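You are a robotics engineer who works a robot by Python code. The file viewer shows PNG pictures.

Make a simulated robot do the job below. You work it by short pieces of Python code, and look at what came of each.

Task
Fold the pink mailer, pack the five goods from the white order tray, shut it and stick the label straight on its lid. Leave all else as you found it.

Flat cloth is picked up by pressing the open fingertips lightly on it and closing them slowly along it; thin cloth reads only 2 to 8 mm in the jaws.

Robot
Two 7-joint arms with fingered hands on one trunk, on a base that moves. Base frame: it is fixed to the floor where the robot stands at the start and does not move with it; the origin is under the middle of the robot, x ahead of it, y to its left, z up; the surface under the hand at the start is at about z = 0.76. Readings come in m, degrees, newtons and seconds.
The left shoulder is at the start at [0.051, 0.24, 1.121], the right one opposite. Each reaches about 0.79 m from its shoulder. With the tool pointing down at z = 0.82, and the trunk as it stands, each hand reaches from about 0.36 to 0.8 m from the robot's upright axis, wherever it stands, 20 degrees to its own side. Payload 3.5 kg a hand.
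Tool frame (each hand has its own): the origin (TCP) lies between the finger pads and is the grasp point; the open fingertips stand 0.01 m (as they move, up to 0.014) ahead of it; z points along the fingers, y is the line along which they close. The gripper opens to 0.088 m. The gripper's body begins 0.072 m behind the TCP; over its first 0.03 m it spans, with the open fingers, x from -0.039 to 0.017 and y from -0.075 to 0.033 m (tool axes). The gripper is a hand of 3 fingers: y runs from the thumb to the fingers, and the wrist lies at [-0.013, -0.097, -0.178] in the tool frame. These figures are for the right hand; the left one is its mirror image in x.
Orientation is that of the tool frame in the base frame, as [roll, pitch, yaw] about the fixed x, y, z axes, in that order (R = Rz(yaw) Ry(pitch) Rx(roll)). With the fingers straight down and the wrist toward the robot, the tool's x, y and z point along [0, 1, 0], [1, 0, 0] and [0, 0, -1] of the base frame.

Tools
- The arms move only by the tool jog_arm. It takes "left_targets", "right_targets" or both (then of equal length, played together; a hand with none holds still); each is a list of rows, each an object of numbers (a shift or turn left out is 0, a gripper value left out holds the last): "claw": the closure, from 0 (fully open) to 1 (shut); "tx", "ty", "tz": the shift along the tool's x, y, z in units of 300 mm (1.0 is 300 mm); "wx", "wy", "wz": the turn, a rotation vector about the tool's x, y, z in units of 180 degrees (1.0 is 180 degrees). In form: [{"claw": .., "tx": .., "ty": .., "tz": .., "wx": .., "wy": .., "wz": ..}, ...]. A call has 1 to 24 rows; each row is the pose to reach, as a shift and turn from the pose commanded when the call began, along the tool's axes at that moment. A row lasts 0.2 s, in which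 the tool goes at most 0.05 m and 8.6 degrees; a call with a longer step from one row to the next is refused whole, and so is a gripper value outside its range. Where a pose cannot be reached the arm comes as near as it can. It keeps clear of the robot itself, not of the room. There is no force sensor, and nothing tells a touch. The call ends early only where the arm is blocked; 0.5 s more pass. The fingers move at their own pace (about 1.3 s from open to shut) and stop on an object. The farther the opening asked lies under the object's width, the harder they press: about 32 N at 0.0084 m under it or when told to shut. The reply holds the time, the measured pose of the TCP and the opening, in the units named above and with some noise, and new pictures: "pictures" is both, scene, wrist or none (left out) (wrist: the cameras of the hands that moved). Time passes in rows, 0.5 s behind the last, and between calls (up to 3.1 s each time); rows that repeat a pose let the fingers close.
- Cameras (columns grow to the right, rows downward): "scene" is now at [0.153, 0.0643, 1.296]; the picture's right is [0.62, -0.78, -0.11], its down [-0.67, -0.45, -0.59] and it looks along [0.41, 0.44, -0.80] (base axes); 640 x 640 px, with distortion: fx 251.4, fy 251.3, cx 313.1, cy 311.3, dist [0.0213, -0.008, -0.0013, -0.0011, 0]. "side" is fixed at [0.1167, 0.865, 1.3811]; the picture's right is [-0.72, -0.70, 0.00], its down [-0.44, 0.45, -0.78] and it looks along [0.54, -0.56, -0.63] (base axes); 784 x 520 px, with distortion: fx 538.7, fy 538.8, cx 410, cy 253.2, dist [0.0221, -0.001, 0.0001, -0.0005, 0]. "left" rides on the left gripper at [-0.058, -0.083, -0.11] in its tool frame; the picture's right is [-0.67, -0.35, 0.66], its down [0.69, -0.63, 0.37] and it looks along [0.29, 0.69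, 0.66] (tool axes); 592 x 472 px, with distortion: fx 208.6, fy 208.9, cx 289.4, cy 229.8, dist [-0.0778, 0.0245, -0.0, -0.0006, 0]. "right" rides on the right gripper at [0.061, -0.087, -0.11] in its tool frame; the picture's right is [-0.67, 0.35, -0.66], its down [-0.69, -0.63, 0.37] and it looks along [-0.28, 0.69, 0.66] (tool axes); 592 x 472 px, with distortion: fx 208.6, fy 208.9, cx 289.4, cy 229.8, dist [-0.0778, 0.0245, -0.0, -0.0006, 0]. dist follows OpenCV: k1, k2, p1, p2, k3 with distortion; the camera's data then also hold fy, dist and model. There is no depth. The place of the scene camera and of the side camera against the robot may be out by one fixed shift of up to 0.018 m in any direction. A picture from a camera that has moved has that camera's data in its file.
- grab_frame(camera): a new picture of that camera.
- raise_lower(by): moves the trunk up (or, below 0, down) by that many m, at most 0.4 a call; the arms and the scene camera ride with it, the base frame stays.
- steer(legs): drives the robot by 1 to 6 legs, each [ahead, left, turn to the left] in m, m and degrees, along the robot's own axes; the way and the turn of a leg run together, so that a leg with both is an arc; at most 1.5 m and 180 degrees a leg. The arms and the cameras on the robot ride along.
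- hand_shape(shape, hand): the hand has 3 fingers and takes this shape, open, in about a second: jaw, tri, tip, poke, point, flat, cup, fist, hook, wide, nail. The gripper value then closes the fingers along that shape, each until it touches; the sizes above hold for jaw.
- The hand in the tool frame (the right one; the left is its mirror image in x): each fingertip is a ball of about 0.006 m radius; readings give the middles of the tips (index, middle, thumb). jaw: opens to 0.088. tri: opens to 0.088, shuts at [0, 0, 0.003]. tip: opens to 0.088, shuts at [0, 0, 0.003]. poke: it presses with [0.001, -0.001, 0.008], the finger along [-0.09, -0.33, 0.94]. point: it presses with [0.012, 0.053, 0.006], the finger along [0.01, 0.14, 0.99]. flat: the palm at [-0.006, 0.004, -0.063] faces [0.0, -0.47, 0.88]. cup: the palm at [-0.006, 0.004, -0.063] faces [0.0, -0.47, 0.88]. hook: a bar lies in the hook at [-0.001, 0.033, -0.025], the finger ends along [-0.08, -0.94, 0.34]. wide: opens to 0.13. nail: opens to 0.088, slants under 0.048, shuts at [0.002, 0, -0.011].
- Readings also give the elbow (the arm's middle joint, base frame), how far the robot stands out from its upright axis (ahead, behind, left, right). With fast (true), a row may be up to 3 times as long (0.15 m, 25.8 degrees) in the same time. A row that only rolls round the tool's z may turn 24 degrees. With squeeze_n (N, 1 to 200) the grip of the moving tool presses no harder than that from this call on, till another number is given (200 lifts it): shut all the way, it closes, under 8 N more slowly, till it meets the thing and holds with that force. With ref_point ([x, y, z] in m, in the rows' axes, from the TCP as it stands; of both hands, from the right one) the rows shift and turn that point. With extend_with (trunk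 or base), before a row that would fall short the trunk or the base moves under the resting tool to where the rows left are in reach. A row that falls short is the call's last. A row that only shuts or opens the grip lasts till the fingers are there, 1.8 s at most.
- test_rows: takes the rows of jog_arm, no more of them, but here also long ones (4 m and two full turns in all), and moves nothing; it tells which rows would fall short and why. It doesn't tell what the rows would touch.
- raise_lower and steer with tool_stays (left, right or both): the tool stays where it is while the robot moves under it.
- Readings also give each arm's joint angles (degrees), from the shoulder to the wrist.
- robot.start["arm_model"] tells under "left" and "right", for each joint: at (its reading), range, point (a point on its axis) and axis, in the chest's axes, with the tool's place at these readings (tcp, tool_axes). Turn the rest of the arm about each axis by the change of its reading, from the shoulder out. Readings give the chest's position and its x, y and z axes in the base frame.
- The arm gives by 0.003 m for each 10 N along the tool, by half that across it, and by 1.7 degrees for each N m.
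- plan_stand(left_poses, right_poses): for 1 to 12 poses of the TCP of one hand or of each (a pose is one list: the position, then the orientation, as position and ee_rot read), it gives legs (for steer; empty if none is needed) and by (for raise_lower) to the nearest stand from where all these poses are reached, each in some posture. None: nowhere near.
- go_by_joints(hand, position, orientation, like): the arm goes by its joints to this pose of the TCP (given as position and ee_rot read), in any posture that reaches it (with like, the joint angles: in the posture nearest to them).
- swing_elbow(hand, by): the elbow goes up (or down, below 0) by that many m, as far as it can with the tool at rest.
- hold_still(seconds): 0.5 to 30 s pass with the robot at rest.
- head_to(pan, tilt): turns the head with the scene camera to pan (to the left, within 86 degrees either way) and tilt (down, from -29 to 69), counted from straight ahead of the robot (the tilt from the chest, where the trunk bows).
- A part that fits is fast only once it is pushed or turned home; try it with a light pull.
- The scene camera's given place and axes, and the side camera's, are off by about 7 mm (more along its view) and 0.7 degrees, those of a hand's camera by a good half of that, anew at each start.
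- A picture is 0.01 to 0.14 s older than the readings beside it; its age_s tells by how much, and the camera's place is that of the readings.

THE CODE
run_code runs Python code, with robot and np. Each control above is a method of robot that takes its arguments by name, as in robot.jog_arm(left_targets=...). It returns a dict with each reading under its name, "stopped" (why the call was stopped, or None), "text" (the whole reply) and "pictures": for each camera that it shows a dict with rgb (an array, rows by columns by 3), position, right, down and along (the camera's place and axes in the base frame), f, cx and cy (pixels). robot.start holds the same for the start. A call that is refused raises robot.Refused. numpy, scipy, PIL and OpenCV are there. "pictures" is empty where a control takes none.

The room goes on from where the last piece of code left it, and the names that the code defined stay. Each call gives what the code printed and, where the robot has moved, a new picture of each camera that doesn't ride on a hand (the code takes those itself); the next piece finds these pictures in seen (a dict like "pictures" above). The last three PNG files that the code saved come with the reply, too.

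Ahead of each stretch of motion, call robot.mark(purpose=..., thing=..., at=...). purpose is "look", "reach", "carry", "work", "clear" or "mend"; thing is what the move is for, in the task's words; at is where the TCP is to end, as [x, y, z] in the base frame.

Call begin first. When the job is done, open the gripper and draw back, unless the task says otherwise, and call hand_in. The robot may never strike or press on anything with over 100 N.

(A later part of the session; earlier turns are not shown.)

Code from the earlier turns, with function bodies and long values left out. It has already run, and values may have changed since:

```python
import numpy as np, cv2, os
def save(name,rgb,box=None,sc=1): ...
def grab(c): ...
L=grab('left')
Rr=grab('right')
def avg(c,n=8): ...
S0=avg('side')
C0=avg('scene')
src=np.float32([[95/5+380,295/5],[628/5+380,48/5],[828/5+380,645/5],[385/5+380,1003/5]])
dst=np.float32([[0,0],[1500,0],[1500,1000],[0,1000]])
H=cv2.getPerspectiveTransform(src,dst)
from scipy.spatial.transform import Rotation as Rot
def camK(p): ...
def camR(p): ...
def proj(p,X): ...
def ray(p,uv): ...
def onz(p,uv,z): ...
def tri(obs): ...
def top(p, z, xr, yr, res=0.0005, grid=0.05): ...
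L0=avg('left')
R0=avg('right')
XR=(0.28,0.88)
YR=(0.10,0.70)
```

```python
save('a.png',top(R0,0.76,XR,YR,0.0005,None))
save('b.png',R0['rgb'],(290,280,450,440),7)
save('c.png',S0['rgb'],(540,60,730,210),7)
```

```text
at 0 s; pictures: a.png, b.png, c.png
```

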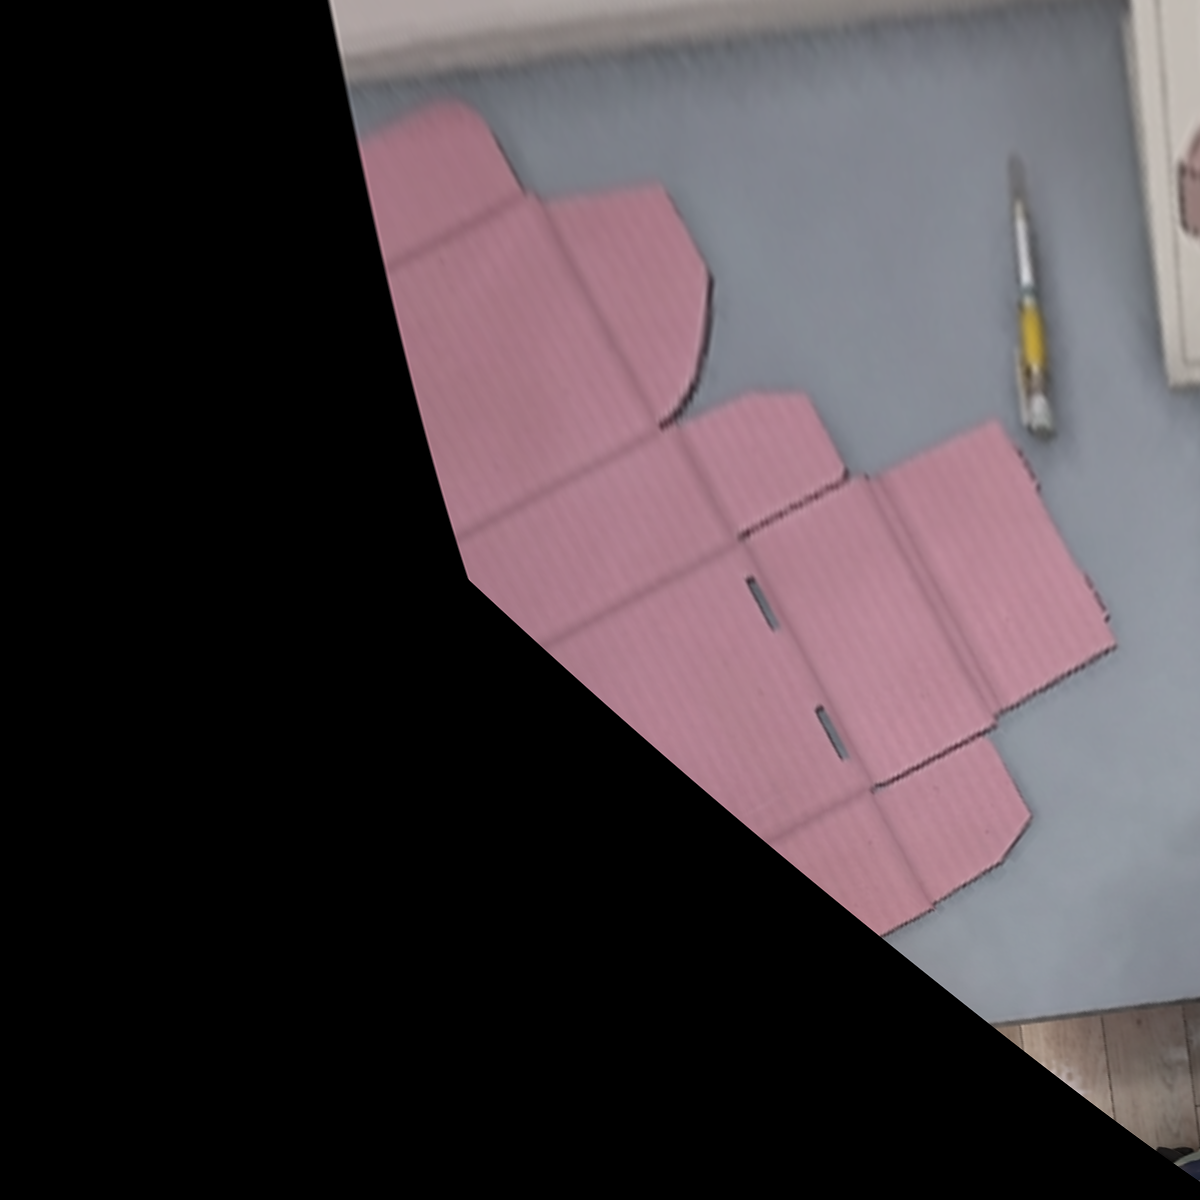

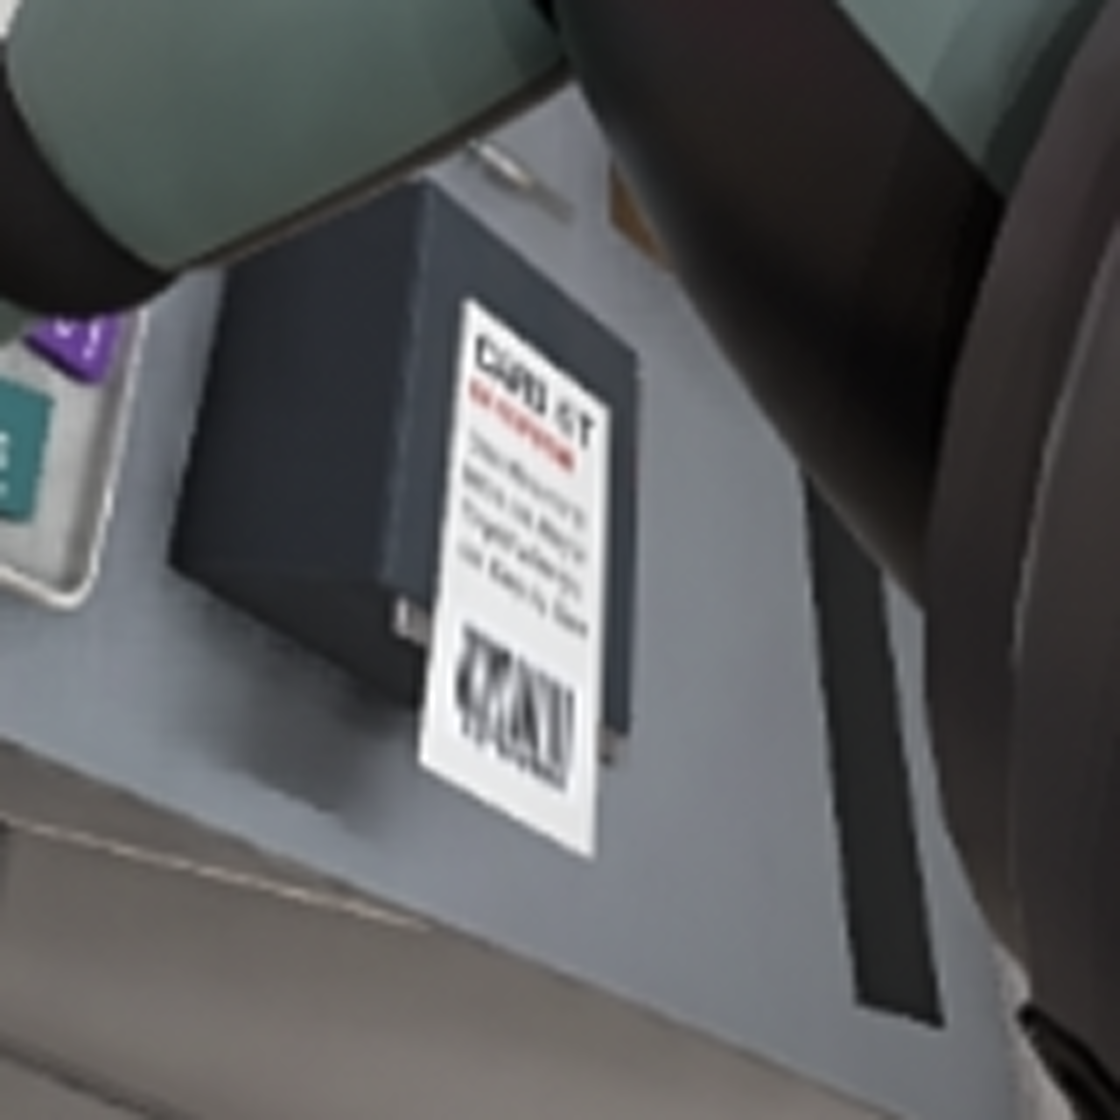

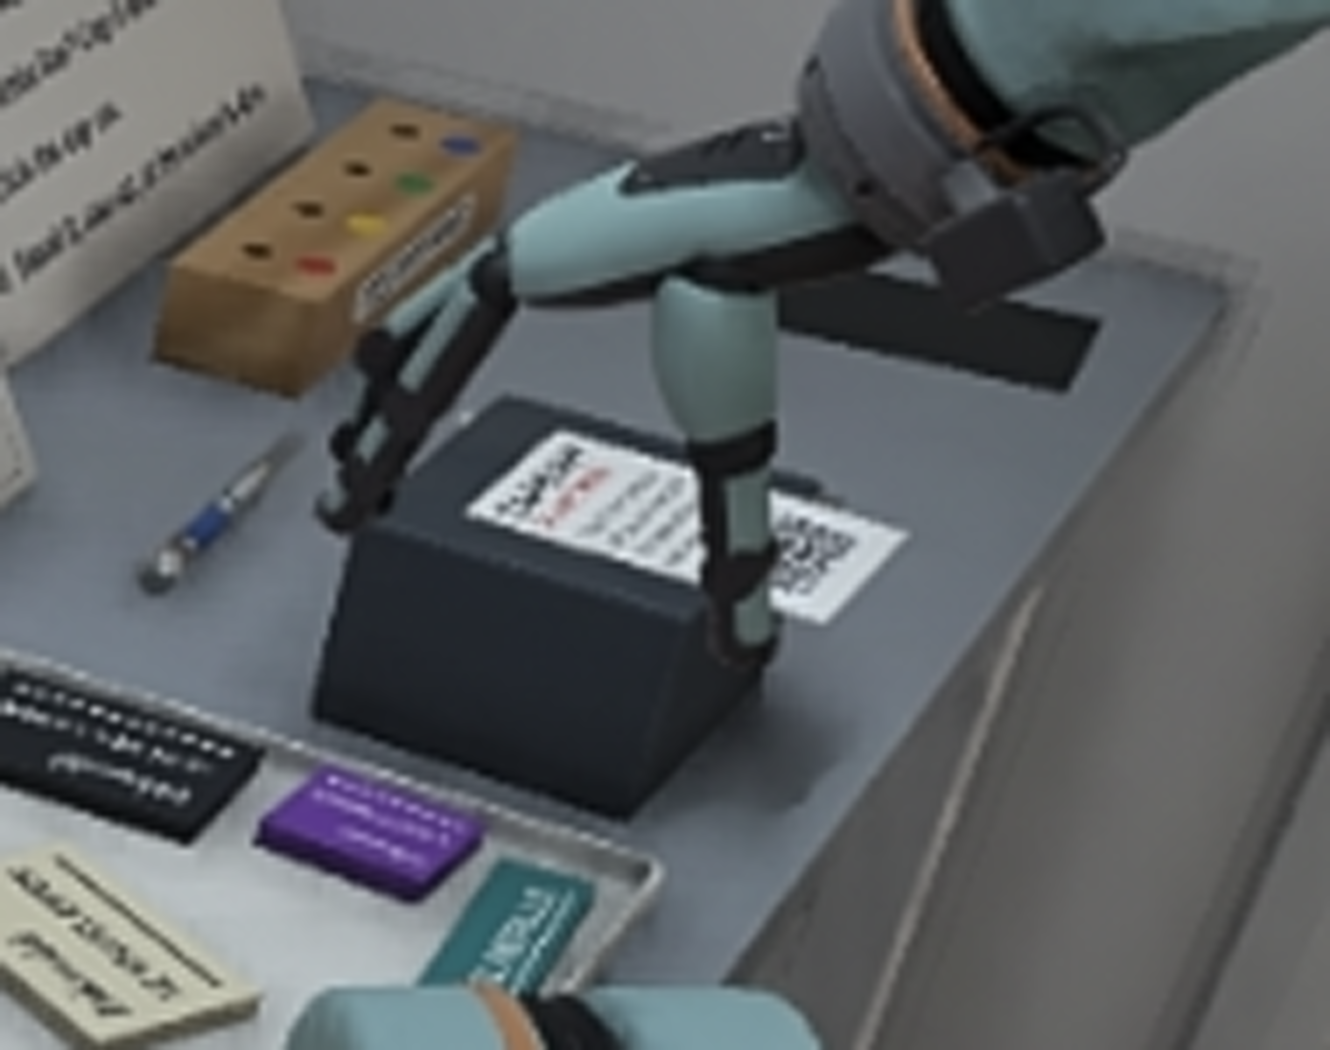

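```python
ST=dict(robot.start)
def Rm(rpy): return Rot.from_euler('xyz',rpy,degrees=True).as_matrix()
def pose(h,st=None):
    st=st or ST
    return np.array(st[h+'_position'],float),Rm(st[h+'_ee_rot'])
def tips(h,st=None):
    st=st or ST
    p,R=pose(h,st); return p+np.array(st[h+'_fingertips'])@R.T
def crop(p,c,r,sc,pts=(),rad=None,ticks=True):
    x0,y0=int(round(c[0]-r)),int(round(c[1]-r))
    M=np.array([[sc,0,-x0*sc],[0,sc,-y0*sc]],float)
    im=cv2.warpAffine(p['rgb'],M,(int(2*r*sc),int(2*r*sc)),flags=cv2.INTER_CUBIC)
    im=(255*(im/255.)**0.7).astype(np.uint8)
    for X in pts:
        uv=proj(p,X); q=((uv-[x0,y0])*sc)
        rr=3 if rad is None else rad*p['f']/((X-p['position'])@p['along'])*sc
        cv2.circle(im,(int(round(q[0])),int(round(q[1]))),int(round(rr)),(255,255,0),1)
    if ticks:
        stp=10 if sc>=4 else 20 if sc>=2 else 50
        for x in range((x0//stp+1)*stp,int(x0+2*r),stp):
            cv2.line(im,(int((x-x0)*sc),0),(int((x-x0)*sc),6),(0,255,0),1);cv2.putText(im,str(x),(int((x-x0)*sc)-12,18),0,0.38,(0,255,0),1)
        for y in range((y0//stp+1)*stp,int(y0+2*r),stp):
            cv2.line(im,(0,int((y-y0)*sc)),(6,int((y-y0)*sc)),(0,255,0),1);cv2.putText(im,str(y),(8,int((y-y0)*sc)+4),0,0.38,(0,255,0),1)
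    return im
def tile(ims,n):
    h=max(i.shape[0] for i in ims);w=max(i.shape[1] for i in ims)
    ims=[np.pad(i,((0,h-i.shape[0]+2),(0,w-i.shape[1]+2),(0,0))) for i in ims]
    while len(ims)%n: ims.append(np.zeros_like(ims[0]))
    return np.vstack([np.hstack(ims[i:i+n]) for i in range(0,len(ims),n)])
ims=[]
for p,h in [(S0,'left'),(S0,'right'),(C0,'left'),(C0,'right'),(L0,'left'),(R0,'right')]:
    T=tips(h)
    for k in (0,2):
        ims.append(crop(p,proj(p,T[k]),20,10,T,0.006)); print(h,k,proj(p,T[k]).round(1))
save('a.png',tile(ims,4))
```

```text
left 0 [489.4 293.1]
left 2 [554.1 335.2]
right 0 [596.4 127.7]
right 2 [654.2 145.3]
left 0 [269.2 265.9]
left 2 [234.9 292.2]
right 0 [485.8 303.4]
right 2 [464.7 352.8]
left 0 [279.  225.3]
left 2 [326.8 341.2]
right 0 [302.5 222.9]
right 2 [254.6 337.2]
at 0 s; pictures: a.png
```

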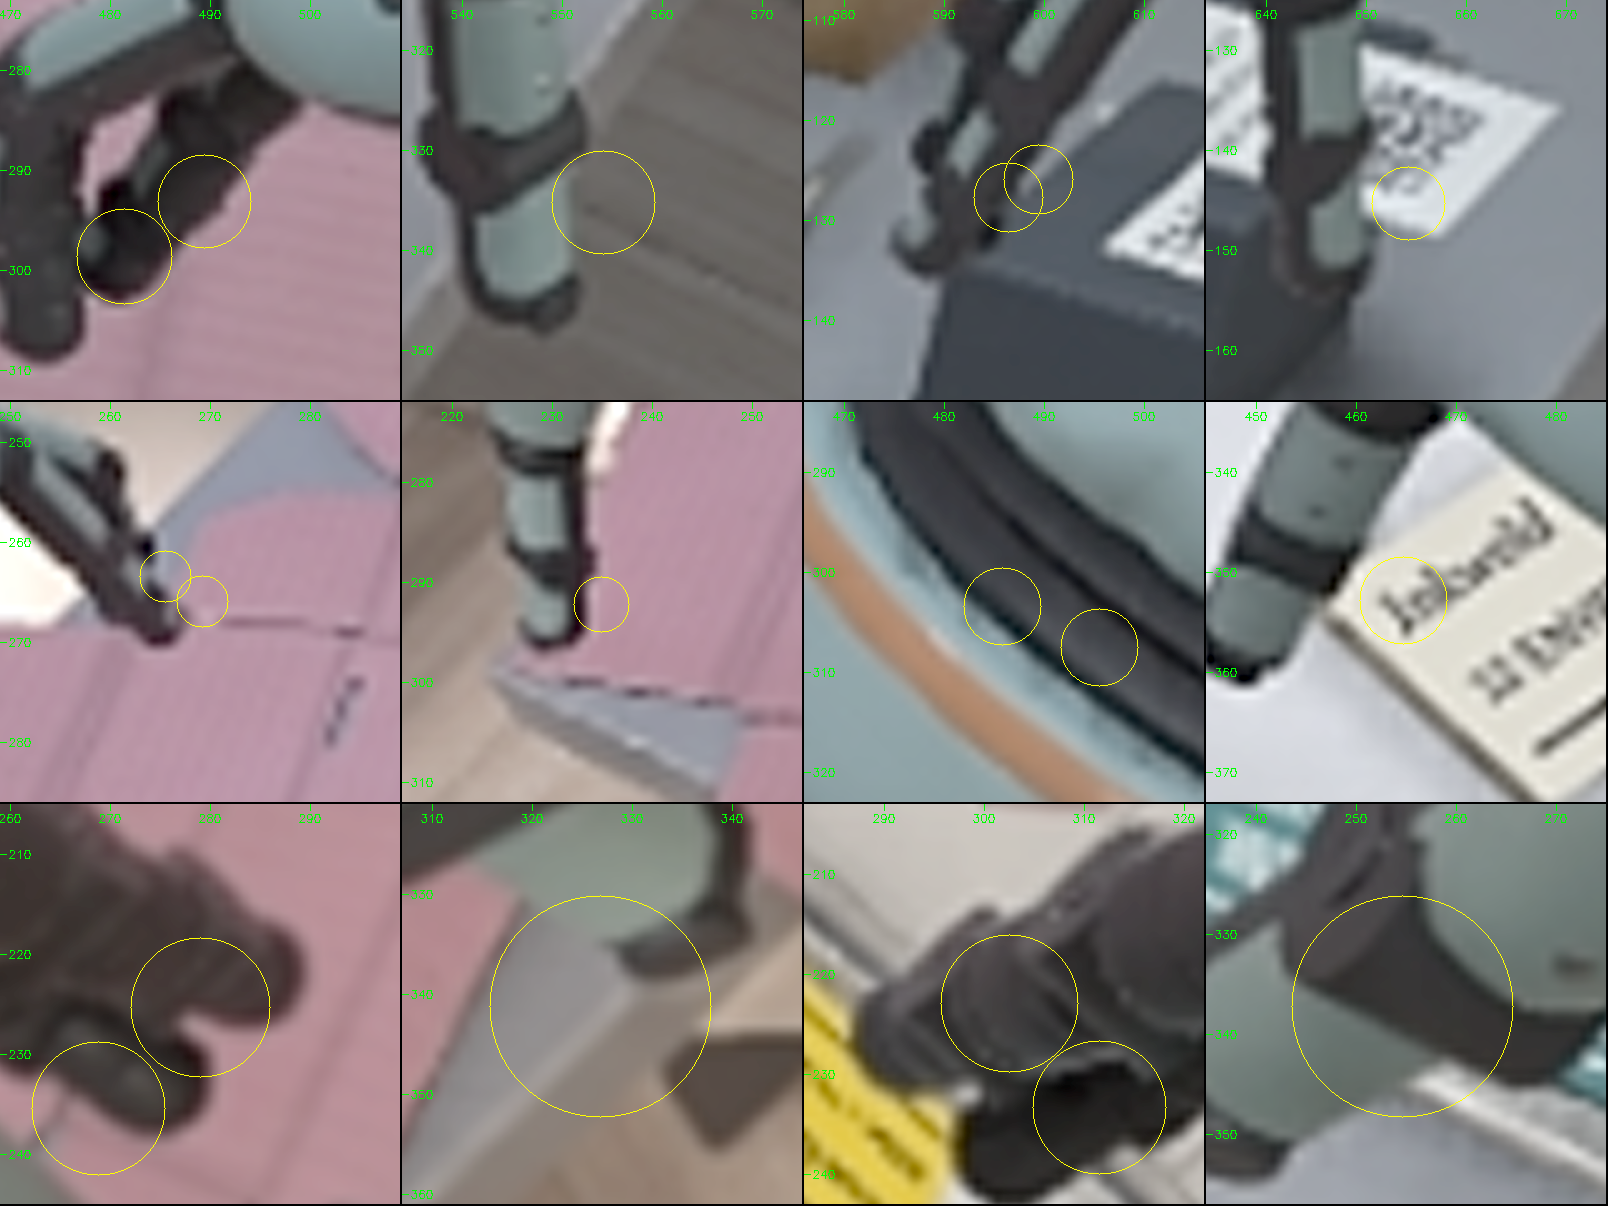

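```python
from scipy.optimize import least_squares
def unrect(p,cr,XR=XR,YR=YR,res=0.0005,z=0.76):
    return proj(p,np.array([XR[1]-cr[1]*res,YR[1]-cr[0]*res,z]))
rect={
'side':(S0,dict(sRB=(738,582),sLB=(372,782),sLF=(443,913),fRB=(714,518),fLB=(333,724),fLF=(467,982),iRB=(975,395),iRF=(1091,624),iLB=(85,878),iLF=(207,1104),wR=(635,157),wL=(76,463),notch=(718,974))),
'scene':(C0,dict(sRB=(747,624),sRF=(812,752),sLB=(380,813),sLF=(446,940),fRB=(728,563),fLB=(343,760),fLF=(473,1008),fRF=(858,806),iRB=(982,449),iRF=(1100,668),iLB=(102,903),wR=(650,212),wL=(100,497),notch=(725,1006),eRF=(1013,840))),
'left':(L0,dict(sRB=(760,586),sRF=(829,713),sLB=(402,781),sLF=(472,910),fRB=(740,521),fLB=(364,729),fLF=(497,976),fRF=(872,769),iRB=(991,398),iRF=(1110,621),iLB=(123,878),iLF=(246,1096),wR=(657,167),notch=(744,968),eRF=(1027,793))),
'right':(R0,dict(sRB=(762,603),sRF=(832,732),fRB=(742,537),fRF=(873,789),iRB=(997,420),iRF=(1116,646),wR=(661,183),eRF=(1031,817)))}
OBS=[] # (cam, raw pic, name or xyz, uv, sigma)
for c,(p,d) in rect.items():
    for n,cr in d.items(): OBS.append((c,p,n,unrect(p,cr),0.6))
TL,TR=tips('left'),tips('right')
OBS+=[('side',S0,TL[0],(481.5,298.5),1),('side',S0,TL[1],(473.4,304.8),1),('side',S0,TL[2],(546,342.5),1),
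('side',S0,TR[0],(588,132),1),('side',S0,TR[2],(645.8,150.2),1),
('scene',C0,TL[0],(264.5,267.7),.8),('scene',C0,TL[2],(230,294),.8),('scene',C0,TR[2],(449.8,356.8),1),
('left',L0,TL[0],(282.5,220.7),2),('left',L0,TL[1],(273,231.5),2),('left',L0,TL[2],(331.5,328),3),
('right',R0,TR[0],(294,225),2),('right',R0,TR[1],(304,235.5),2),('right',R0,TR[2],(239,343),3)]
# free 3D points: board corners, label corners, goods corners
OBS+=[('side',S0,'bTL',(95/5+380,295/5),.8),('scene',C0,'bTL',(420+308/4,140+78/4),.8),('right',R0,'bTL',(693/2,114/2),.8),
('side',S0,'bTR',(628/5+380,48/5),.8),('right',R0,'bTR',(887/2,409/2),.8),
('side',S0,'bBL',(385/5+380,1003/5),.8),('scene',C0,'bBL',(420+80/4,140+595/4),.8),('right',R0,'bBL',(480/2,348/2),.8),('left',L0,'bBL',(771/2,106/2),.8),
('side',S0,'lab1',(540+467/7,60+513/7),.8),('right',R0,'lab1',(290+466/7,280+298/7),.8),
('side',S0,'lab2',(540+555/7,60+430/7),.8),('right',R0,'lab2',(290+609/7,280+404/7),.8),
('side',S0,'lab3',(540+910/7,60+533/7),.8),('right',R0,'lab3',(290+595/7,280+859/7),.8),
('side',S0,'lab4',(540+823/7,60+625/7),.8),('right',R0,'lab4',(290+419/7,280+762/7),.8),
('side',S0,'dsp',(540+625/7,60+822/7),.8),('right',R0,'dsp',(290+170/7,280+565/7),.8),('scene',C0,'dsp',(420+657/4,140+1225/4),.8)]
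CAL={c:np.zeros(6) for c in ('side','scene','left','right')}
def corr(p,c,x=None):
    x=CAL[c] if x is None else x
    R=camR(p); q=dict(p)
    q['position']=p['position']+x[:3]@R
    R2=Rot.from_rotvec(x[3:]).as_matrix()@R
    q['right'],q['down'],q['along']=R2
    return q
def bundle(OBS,planar,verbose=True):
    cams=list(CAL); names=sorted({o[2] for o in OBS if isinstance(o[2],str)})
    X0=[tri([(corr(o[1],o[0]),np.array(o[3])) for o in OBS if isinstance(o[2],str) and o[2]==n])[0] for n in names]
    x0=np.r_[np.concatenate([CAL[c] for c in cams]),np.ravel(X0),0.762]
    def f(x):
        cal={c:x[6*i:6*i+6] for i,c in enumerate(cams)}
        P=dict(zip(names,x[24:-1].reshape(-1,3))); r=[];cache={}
        for c,p,n,uv,s in OBS:
            if id(p) not in cache: cache[id(p)]=corr(p,c,cal[c])
            r+=list((proj(cache[id(p)],P[n] if isinstance(n,str) else n)-uv)/s)
        for c in cams:
            sp,sr=(0.012,0.012) if c in('side','scene') else (0.004,0.007)
            r+=list(cal[c][:3]/sp)+list(cal[c][3:]/sr)
        for n in names:
            if planar(n): r.append((P[n][2]-x[-1])/0.001)
        return np.array(r)
    so=least_squares(f,x0,loss='soft_l1',f_scale=2,x_scale=0.01)
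    x=so.x
    for i,c in enumerate(cams): CAL[c]=x[6*i:6*i+6]
    P=dict(zip(names,x[24:-1].reshape(-1,3)))
    if verbose:
        print('rms',np.sqrt(np.mean(so.fun**2)),'z',x[-1], 'sd',np.sqrt(np.linalg.inv(so.jac.T@so.jac)[-1,-1]))
        for c in cams: print(c,(CAL[c][:3]*1000).round(1),np.degrees(CAL[c][3:]).round(2))
        for i,o in enumerate(OBS):
            if np.abs(so.fun[2*i:2*i+2]).max()>2: print('big',o[0],o[2],so.fun[2*i:2*i+2].round(1))
    return P
isplan=lambda n: n[0] in 'sfiwne'
P0=bundle(OBS,isplan)
for n,v in P0.items(): print(n,v.round(4))
```

```text
rms 0.474459481026547 z 0.7633808530376376 sd 0.0013860633715471176
side [ 2.7 -7.3  5.2] [ 0.04 -0.67  0.16]
scene [ 11.6  -2.9 -10.9] [-0.21 -0.28  0.62]
left [ -4.    3.3 -12. ] [-0.24 -0.31 -0.46]
right [ 7.  -2.2  0.1] [-0.06  0.04  0.14]
bBL [0.6928 0.1116 0.7635]
bTL [0.84   0.1309 1.0233]
bTR [ 0.895  -0.2847  1.0225]
dsp [ 0.4822 -0.2334  0.7602]
eRF [0.4758 0.1821 0.7632]
fLB [0.513  0.5201 0.7635]
fLF [0.3855 0.4532 0.7636]
fRB [0.616  0.3276 0.7631]
fRF [0.4894 0.2611 0.7635]
iLB [0.438  0.6438 0.7631]
iLF [0.3256 0.5831 0.7629]
iRB [0.6751 0.1992 0.7638]
iRF [0.5624 0.1393 0.7633]
lab1 [ 0.561  -0.241   0.8366]
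lab2 [ 0.57   -0.3171  0.8362]
lab3 [ 0.4583 -0.3369  0.8311]
lab4 [ 0.4505 -0.2561  0.8326]
notch [0.3885 0.3271 0.7634]
sLB [0.4849 0.5006 0.7637]
sLF [0.4194 0.4656 0.7639]
sRB [0.583  0.3173 0.7635]
sRF [0.5183 0.2825 0.7631]
wL [0.6441 0.6471 0.763 ]
wR [0.7937 0.3683 0.7636]
at 0 s; pictures: none, as the robot has not moved
```

```python
def Rz(a): return Rot.from_euler('z',a,degrees=True).as_matrix()
cen=np.mean([P0[k] for k in('fLB','fLF','fRB','fRF')],0)
vv=(P0['iLB']+P0['iLF']-P0['iRB']-P0['iRF']); ang=np.degrees(np.arctan2(vv[1],vv[0]))-90
print(cen,ang)
ZT=0.7605
class Fr:
    def __init__(s,x,y,a,z=ZT): s.o=np.array([x,y,z]);s.a=a;s.R=Rz(a)
    def w(s,p): return s.o+np.asarray(p,float)@s.R.T
    def l(s,p): return (np.asarray(p,float)-s.o)@s.R
B=Fr(cen[0],cen[1],ang)
for n,v in P0.items(): print(n,(B.l(v)*1000).round(1))
def topf(p,F,z,ur,vr,res=0.0005,grid=0.02,gam=1):
    xs=np.arange(ur[1],ur[0],-res); ys=np.arange(vr[1],vr[0],-res)
    X=F.w(np.stack(np.broadcast_arrays(xs[:,None],ys[None,:],z),-1))
    uv=proj(p,X).astype(np.float32)
    im=cv2.remap(p['rgb'],uv[...,0],uv[...,1],cv2.INTER_CUBIC).copy()
    if gam!=1: im=(255*(im/255.)**gam).astype(np.uint8)
    if grid:
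        for x in np.arange(np.ceil(ur[0]/grid)*grid,ur[1],grid):
            r=int(round((ur[1]-x)/res)); cv2.putText(im,'%d'%round(x*1000),(2,r+4),0,0.4,(255,255,0),1)
            for y in np.arange(np.ceil(vr[0]/grid)*grid,vr[1],grid):
                c=int(round((vr[1]-y)/res)); cv2.drawMarker(im,(c,r),(255,255,0),0,4,1)
        for y in np.arange(np.ceil(vr[0]/grid)*grid,vr[1],grid):
            c=int(round((vr[1]-y)/res)); cv2.putText(im,'%d'%round(y*1000),(c-14,12),0,0.4,(255,255,0),1)
    return im
S0c,C0c,L0c,R0c=corr(S0,'side'),corr(C0,'scene'),corr(L0,'left'),corr(R0,'right')
save('a.png',topf(S0c,B,0.003,(-0.2,0.4),(-0.3,0.3),0.0004))
save('b.png',topf(R0c,B,0.003,(-0.16,0.2),(-0.3,0.0),0.00025))
save('c.png',topf(L0c,B,0.003,(-0.2,0.2),(-0.3,0.3),0.0004))
```

```text
[0.50096009 0.39052674 0.76340156] 28.0711827126904
bBL [  38.1 -336.4    3. ]
bTL [ 176.9 -388.6  262.8]
bTR [  30.  -781.2  262. ]
dsp [-3.101e+02 -5.417e+02 -3.000e-01]
eRF [-120.3 -172.1    2.7]
fLB [ 71.6 108.7   3. ]
fLF [-72.4 109.7   3.1]
fRB [  71.9 -109.6    2.6]
fRF [ -71.1 -108.8    3. ]
iLB [ 63.6 253.1   2.6]
iLF [-64.1 252.4   2.4]
iRB [  63.6 -250.7    3.3]
iRF [ -64.  -250.6    2.8]
lab1 [-244.2 -585.5   76.1]
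lab2 [-272.1 -656.9   75.7]
lab3 [-379.9 -621.8   70.6]
lab4 [-348.8 -546.8   72.1]
notch [-129.    -3.1    2.9]
sLB [ 37.6 104.7   3.2]
sLF [-36.6 104.7   3.4]
sRB [  37.9 -103.2    3. ]
sRF [ -35.5 -103.5    2.6]
wL [247.1 159.    2.5]
wR [ 247.8 -157.4    3.1]
at 0 s; pictures: a.png, b.png, c.png
```

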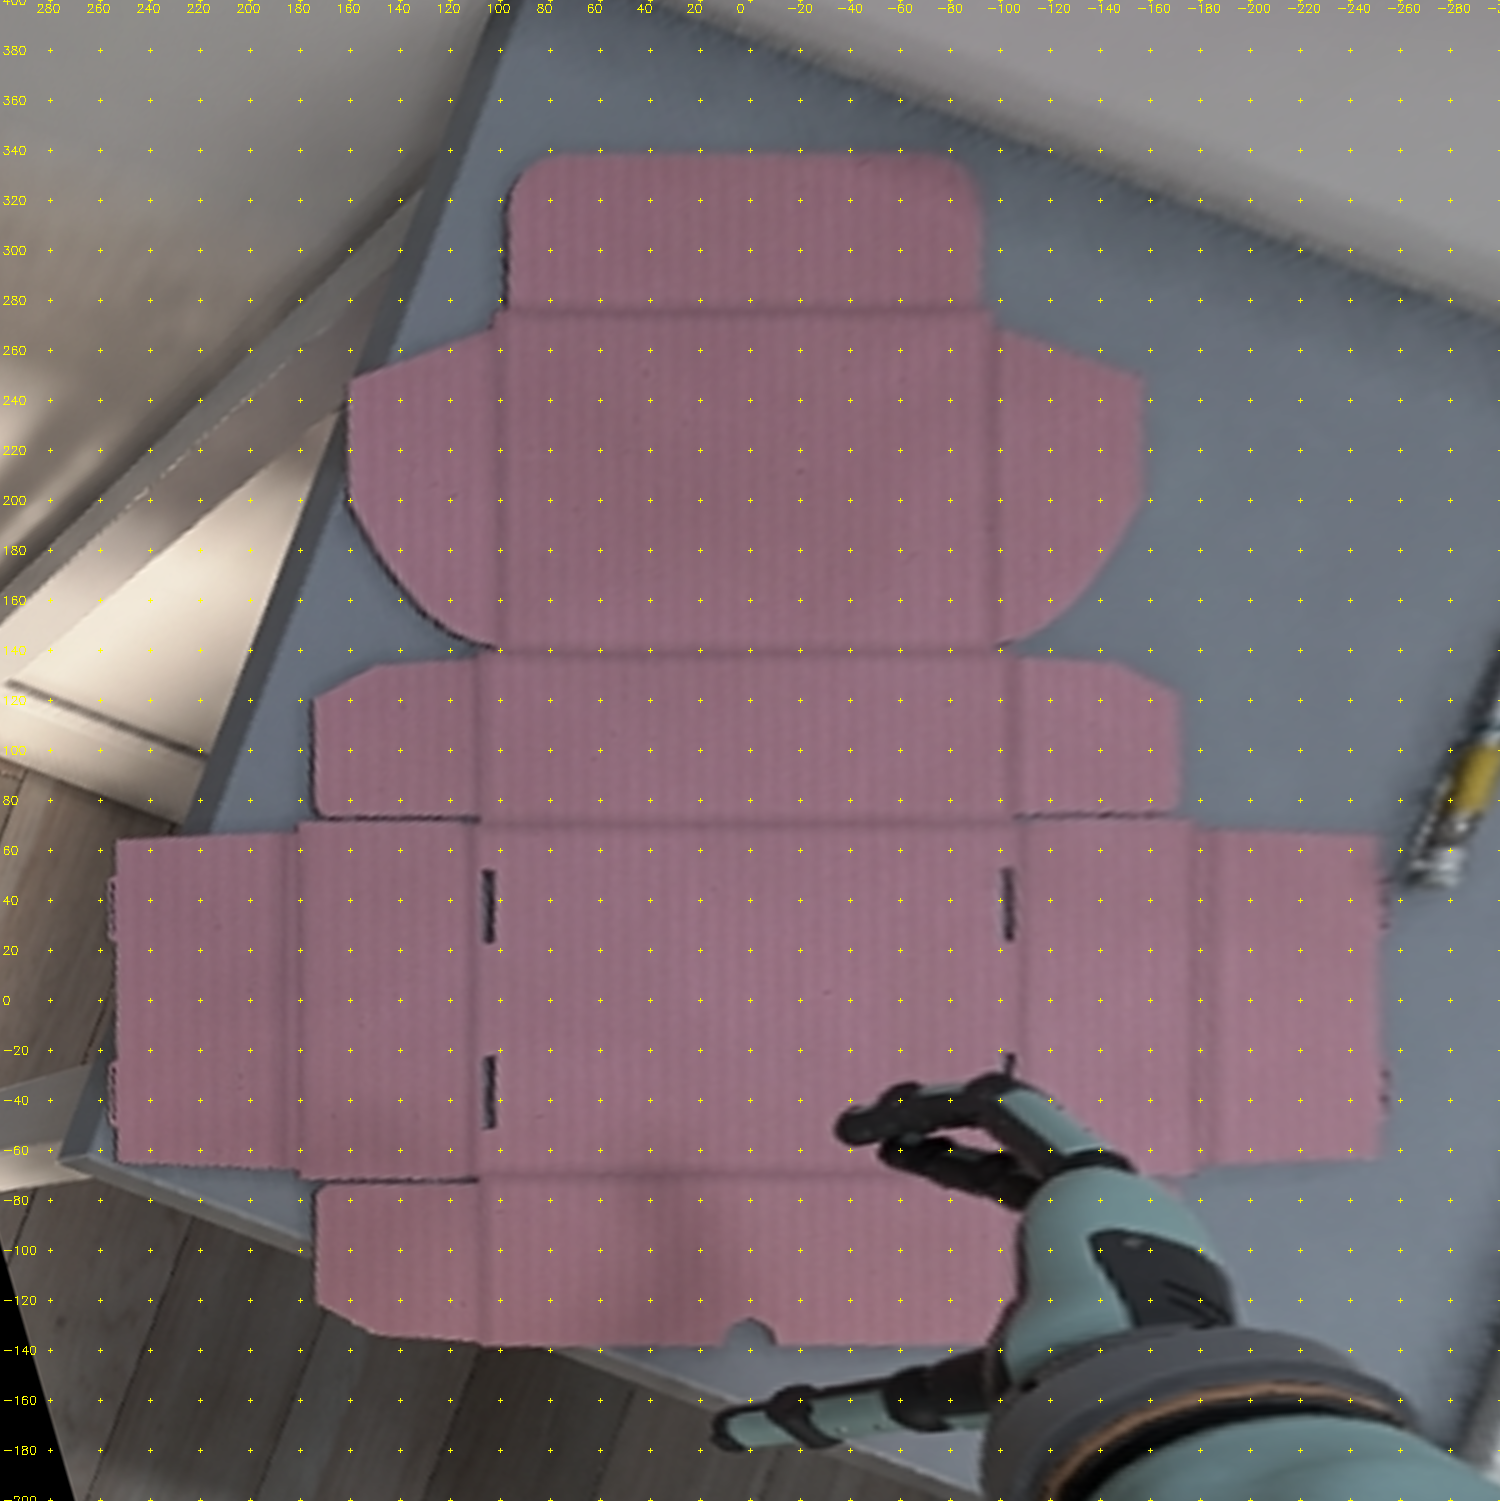

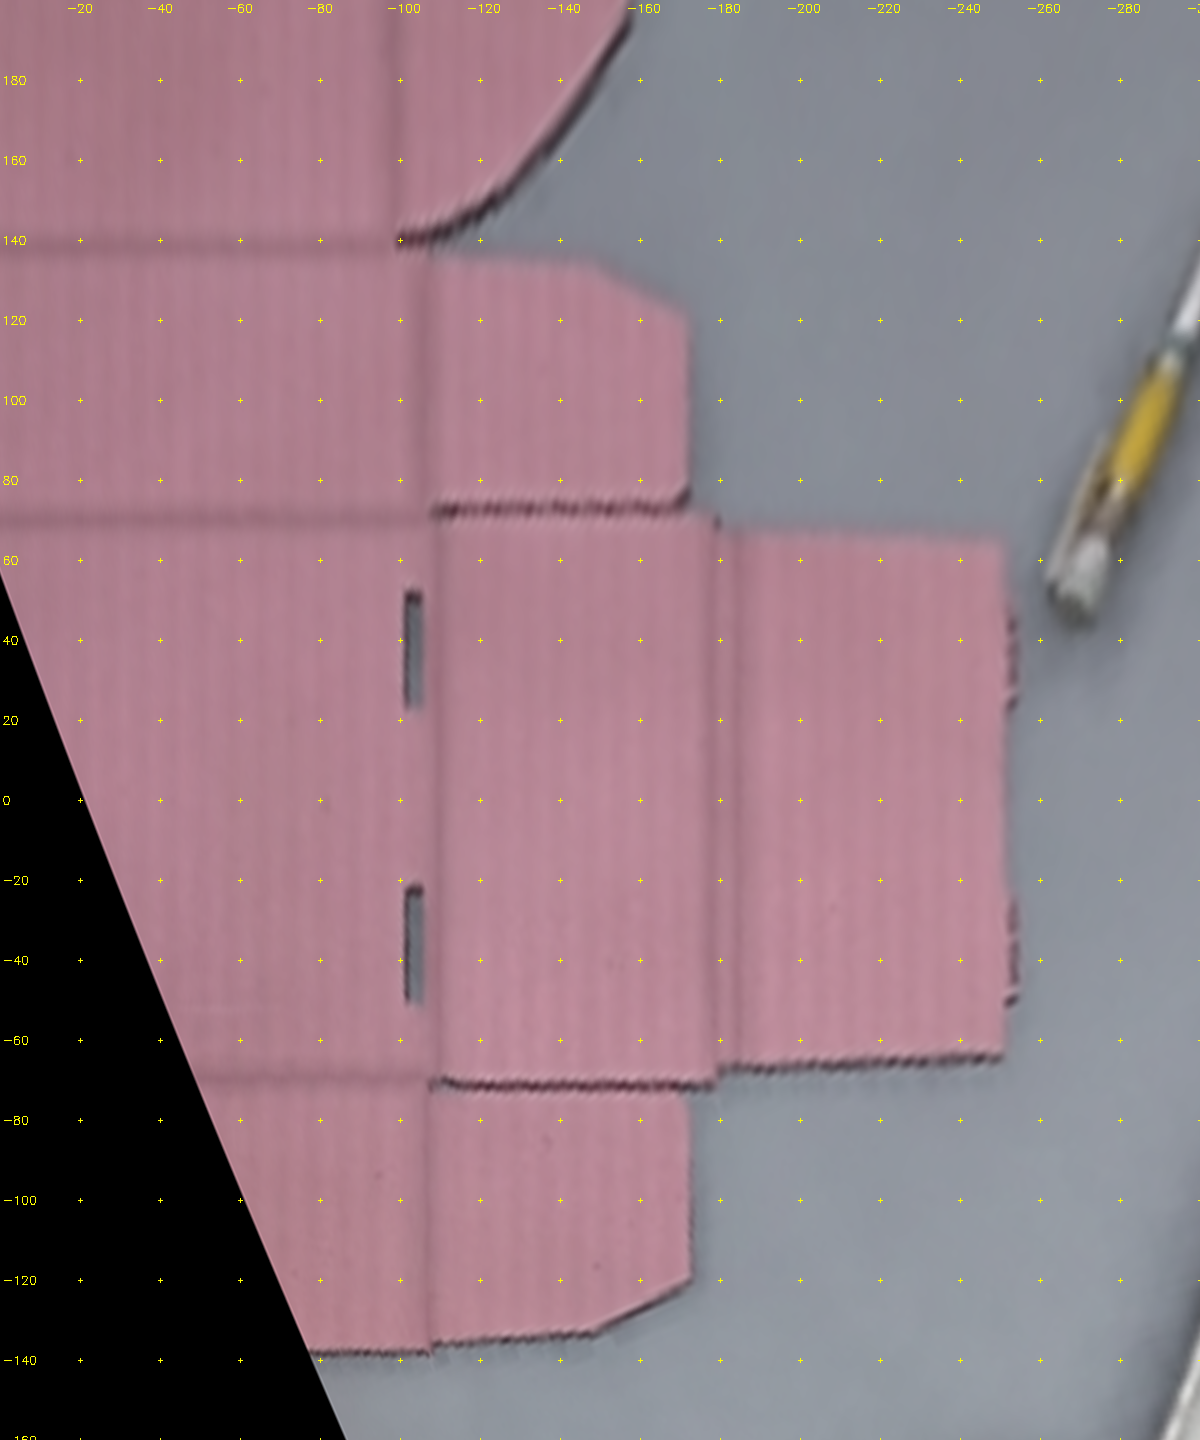

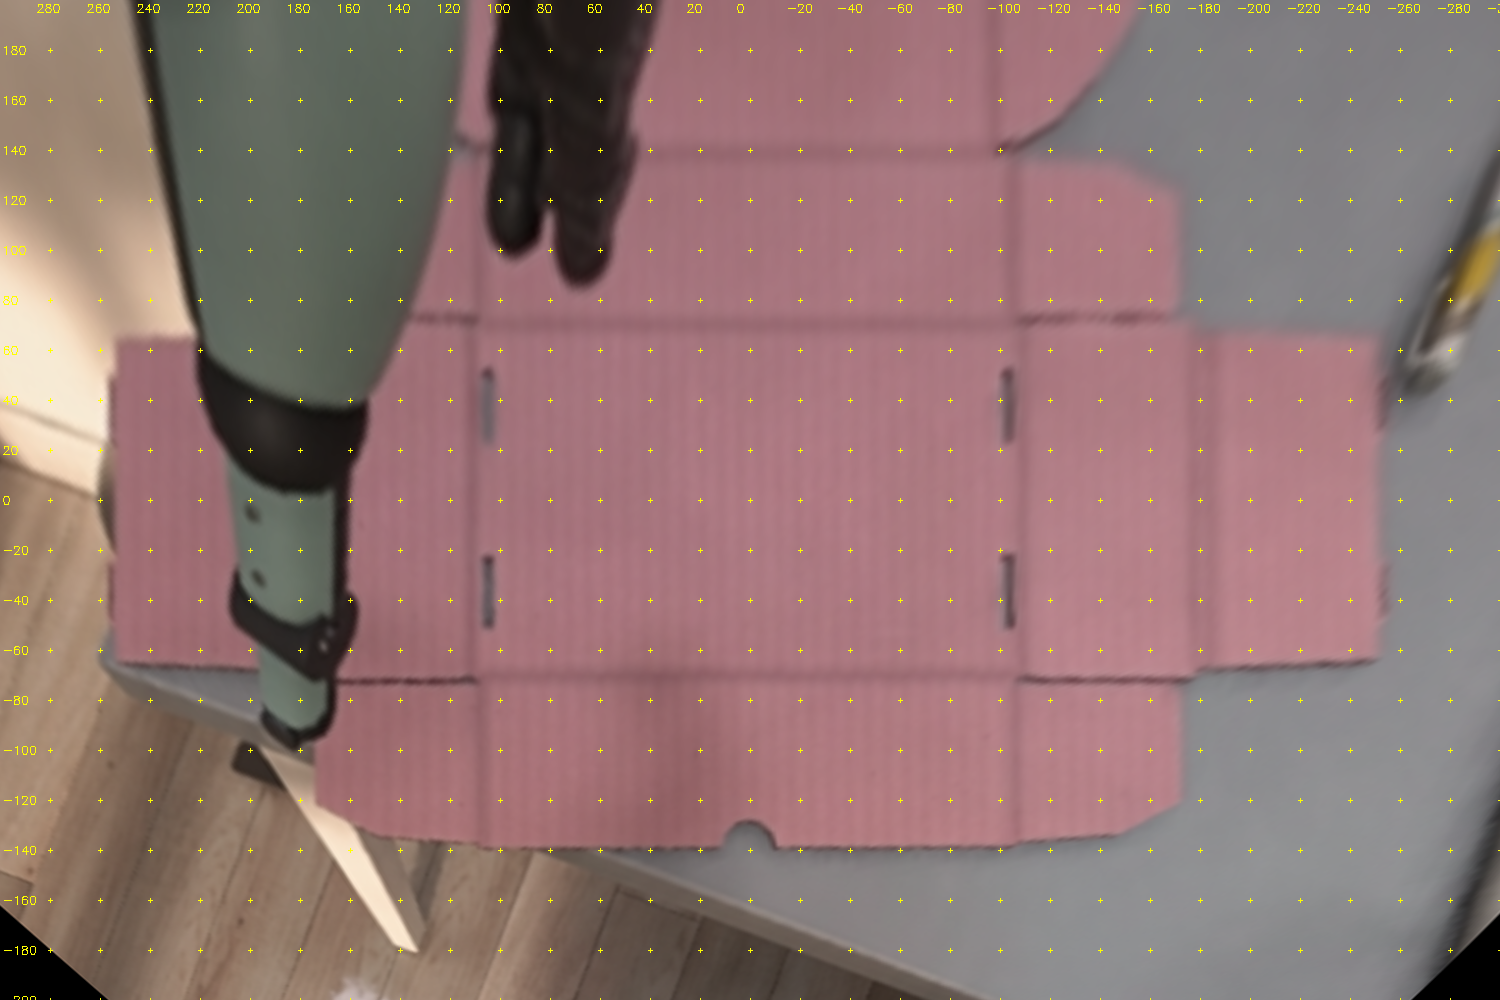

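```python
AM=robot.start['arm_model']
def rotv(a,t):
    K=np.array([[0,-a[2],a[1]],[a[2],0,-a[0]],[-a[1],a[0],0]]); return np.eye(3)+np.sin(t)*K+(1-np.cos(t))*K@K
def orth(M): u,_,vt=np.linalg.svd(M); return u@vt
ARM={}
for h in('left','right'):
    m=AM[h]; ax=np.array(m['axis']);ax/=np.linalg.norm(ax,axis=1)[:,None]
    ARM[h]=dict(q0=np.radians(m['at']),lim=np.radians(m['range']),pt=np.array(m['point']),ax=ax,tcp=np.array(m['tcp']),R=orth(np.array(m['tool_axes']).T))
def chest(st=None):
    st=st or ST; return np.array(st['chest position'],float),orth(np.array(st['chest axes']).T)
def fk(h,q,ch):
    a=ARM[h];p,R=ch;p=p.copy();P=[];A=[]
    for i in range(7):
        P.append(p+R@a['pt'][i]);A.append(R@a['ax'][i])
        Ri=rotv(a['ax'][i],q[i]-a['q0'][i]); p=p+R@(a['pt'][i]-Ri@a['pt'][i]);R=R@Ri
    return p+R@a['tcp'],R@a['R'],np.array(P),np.array(A)
def ik(h,p,R,q,ch,it=60,marg=np.radians(3),pull=0.0):
    q=np.array(q,float);lim=ARM[h]['lim'];lo=lim[:,0]+marg;hi=lim[:,1]-marg
    for k in range(it):
        pp,RR,P,A=fk(h,q,ch)
        e=np.r_[p-pp,0.2*Rot.from_matrix(R@RR.T).as_rotvec()]
        if np.linalg.norm(e)<1e-4 and k>0: break
        J=np.vstack([np.cross(A,pp-P).T,0.2*A.T]); w=np.ones(7)
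        for _ in range(3):
            Jw=J*w; dq=w*(Jw.T@np.linalg.solve(Jw@Jw.T+1e-4*np.eye(6),e))
            bad=((q<=lo+1e-6)&(dq<0))|((q>=hi-1e-6)&(dq>0))
            if not bad.any(): break
            w[bad]=0
        n=np.abs(dq).max()
        if n>0.25: dq*=0.25/n
        q=np.clip(q+dq,lo,hi)
    return q,np.linalg.norm(e)
for h in('left','right'):
    pp,RR,P,A=fk(h,np.radians(ST[h+'_joint angles']),chest())
    print(h,pp.round(4),Rot.from_matrix(RR).as_euler('xyz',degrees=True).round(1));print(P.round(3))
print('table corners',onz(S0c,(179,303),0.7605).round(3),onz(S0c,(190+738/3,200+843/3),0.7605).round(3),onz(S0c,(540+1228/7,60+288/7),0.7605).round(3),onz(R0c,(873/2,893/2),0.7605).round(3))
# hand from side camera with tool-plane rectification
def toolview(p,h,st=None,x=0.0,res=0.0003):
    pp,R=pose(h,st)
    ys=np.arange(-0.2,0.12,res);zs=np.arange(-0.26,0.04,res)
    X=pp+np.stack(np.broadcast_arrays(x,ys[None,:],zs[:,None]),-1)@R.T
    uv=proj(p,X).astype(np.float32)
    im=cv2.remap(p['rgb'],uv[...,0],uv[...,1],cv2.INTER_CUBIC); im=(255*(im/255.)**0.7).astype(np.uint8)
    for y in np.arange(-0.2,0.12,0.02):
        cv2.putText(im,'%d'%round(y*1000),(int((y+0.2)/res)-12,12),0,0.4,(255,255,0),1)
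        for z in np.arange(-0.26,0.04,0.02): cv2.drawMarker(im,(int((y+0.2)/res),int((z+0.26)/res)),(255,255,0),0,4,1)
    for z in np.arange(-0.26,0.04,0.02): cv2.putText(im,'%d'%round(z*1000),(2,int((z+0.26)/res)+4),0,0.4,(255,255,0),1)
    return im
save('a.png',toolview(S0c,'right'));save('b.png',toolview(C0c,'left'));save('c.png',toolview(S0c,'left'))
```

```text
left [0.3413 0.4409 0.9131] [179.9   0.   89.9]
[[ 0.06   0.173  1.116]
 [ 0.05   0.239  1.121]
 [ 0.018  0.321  1.101]
 [-0.032  0.523  1.057]
 [ 0.063  0.519  1.064]
 [ 0.244  0.454  1.091]
 [ 0.277  0.454  1.047]]
right [0.4308 0.0261 0.9687] [179.9  -0.   89.9]
[[ 0.06  -0.173  1.116]
 [ 0.083 -0.232  1.139]
 [ 0.167 -0.249  1.166]
 [ 0.372 -0.26   1.225]
 [ 0.378 -0.167  1.203]
 [ 0.334  0.013  1.146]
 [ 0.367  0.013  1.103]]
table corners [0.825 0.657 0.76 ] [0.323 0.592 0.76 ] [ 0.5   -0.786  0.76 ] [ 0.5   -0.785  0.76 ]
at 0 s; pictures: a.png, b.png, c.png
```

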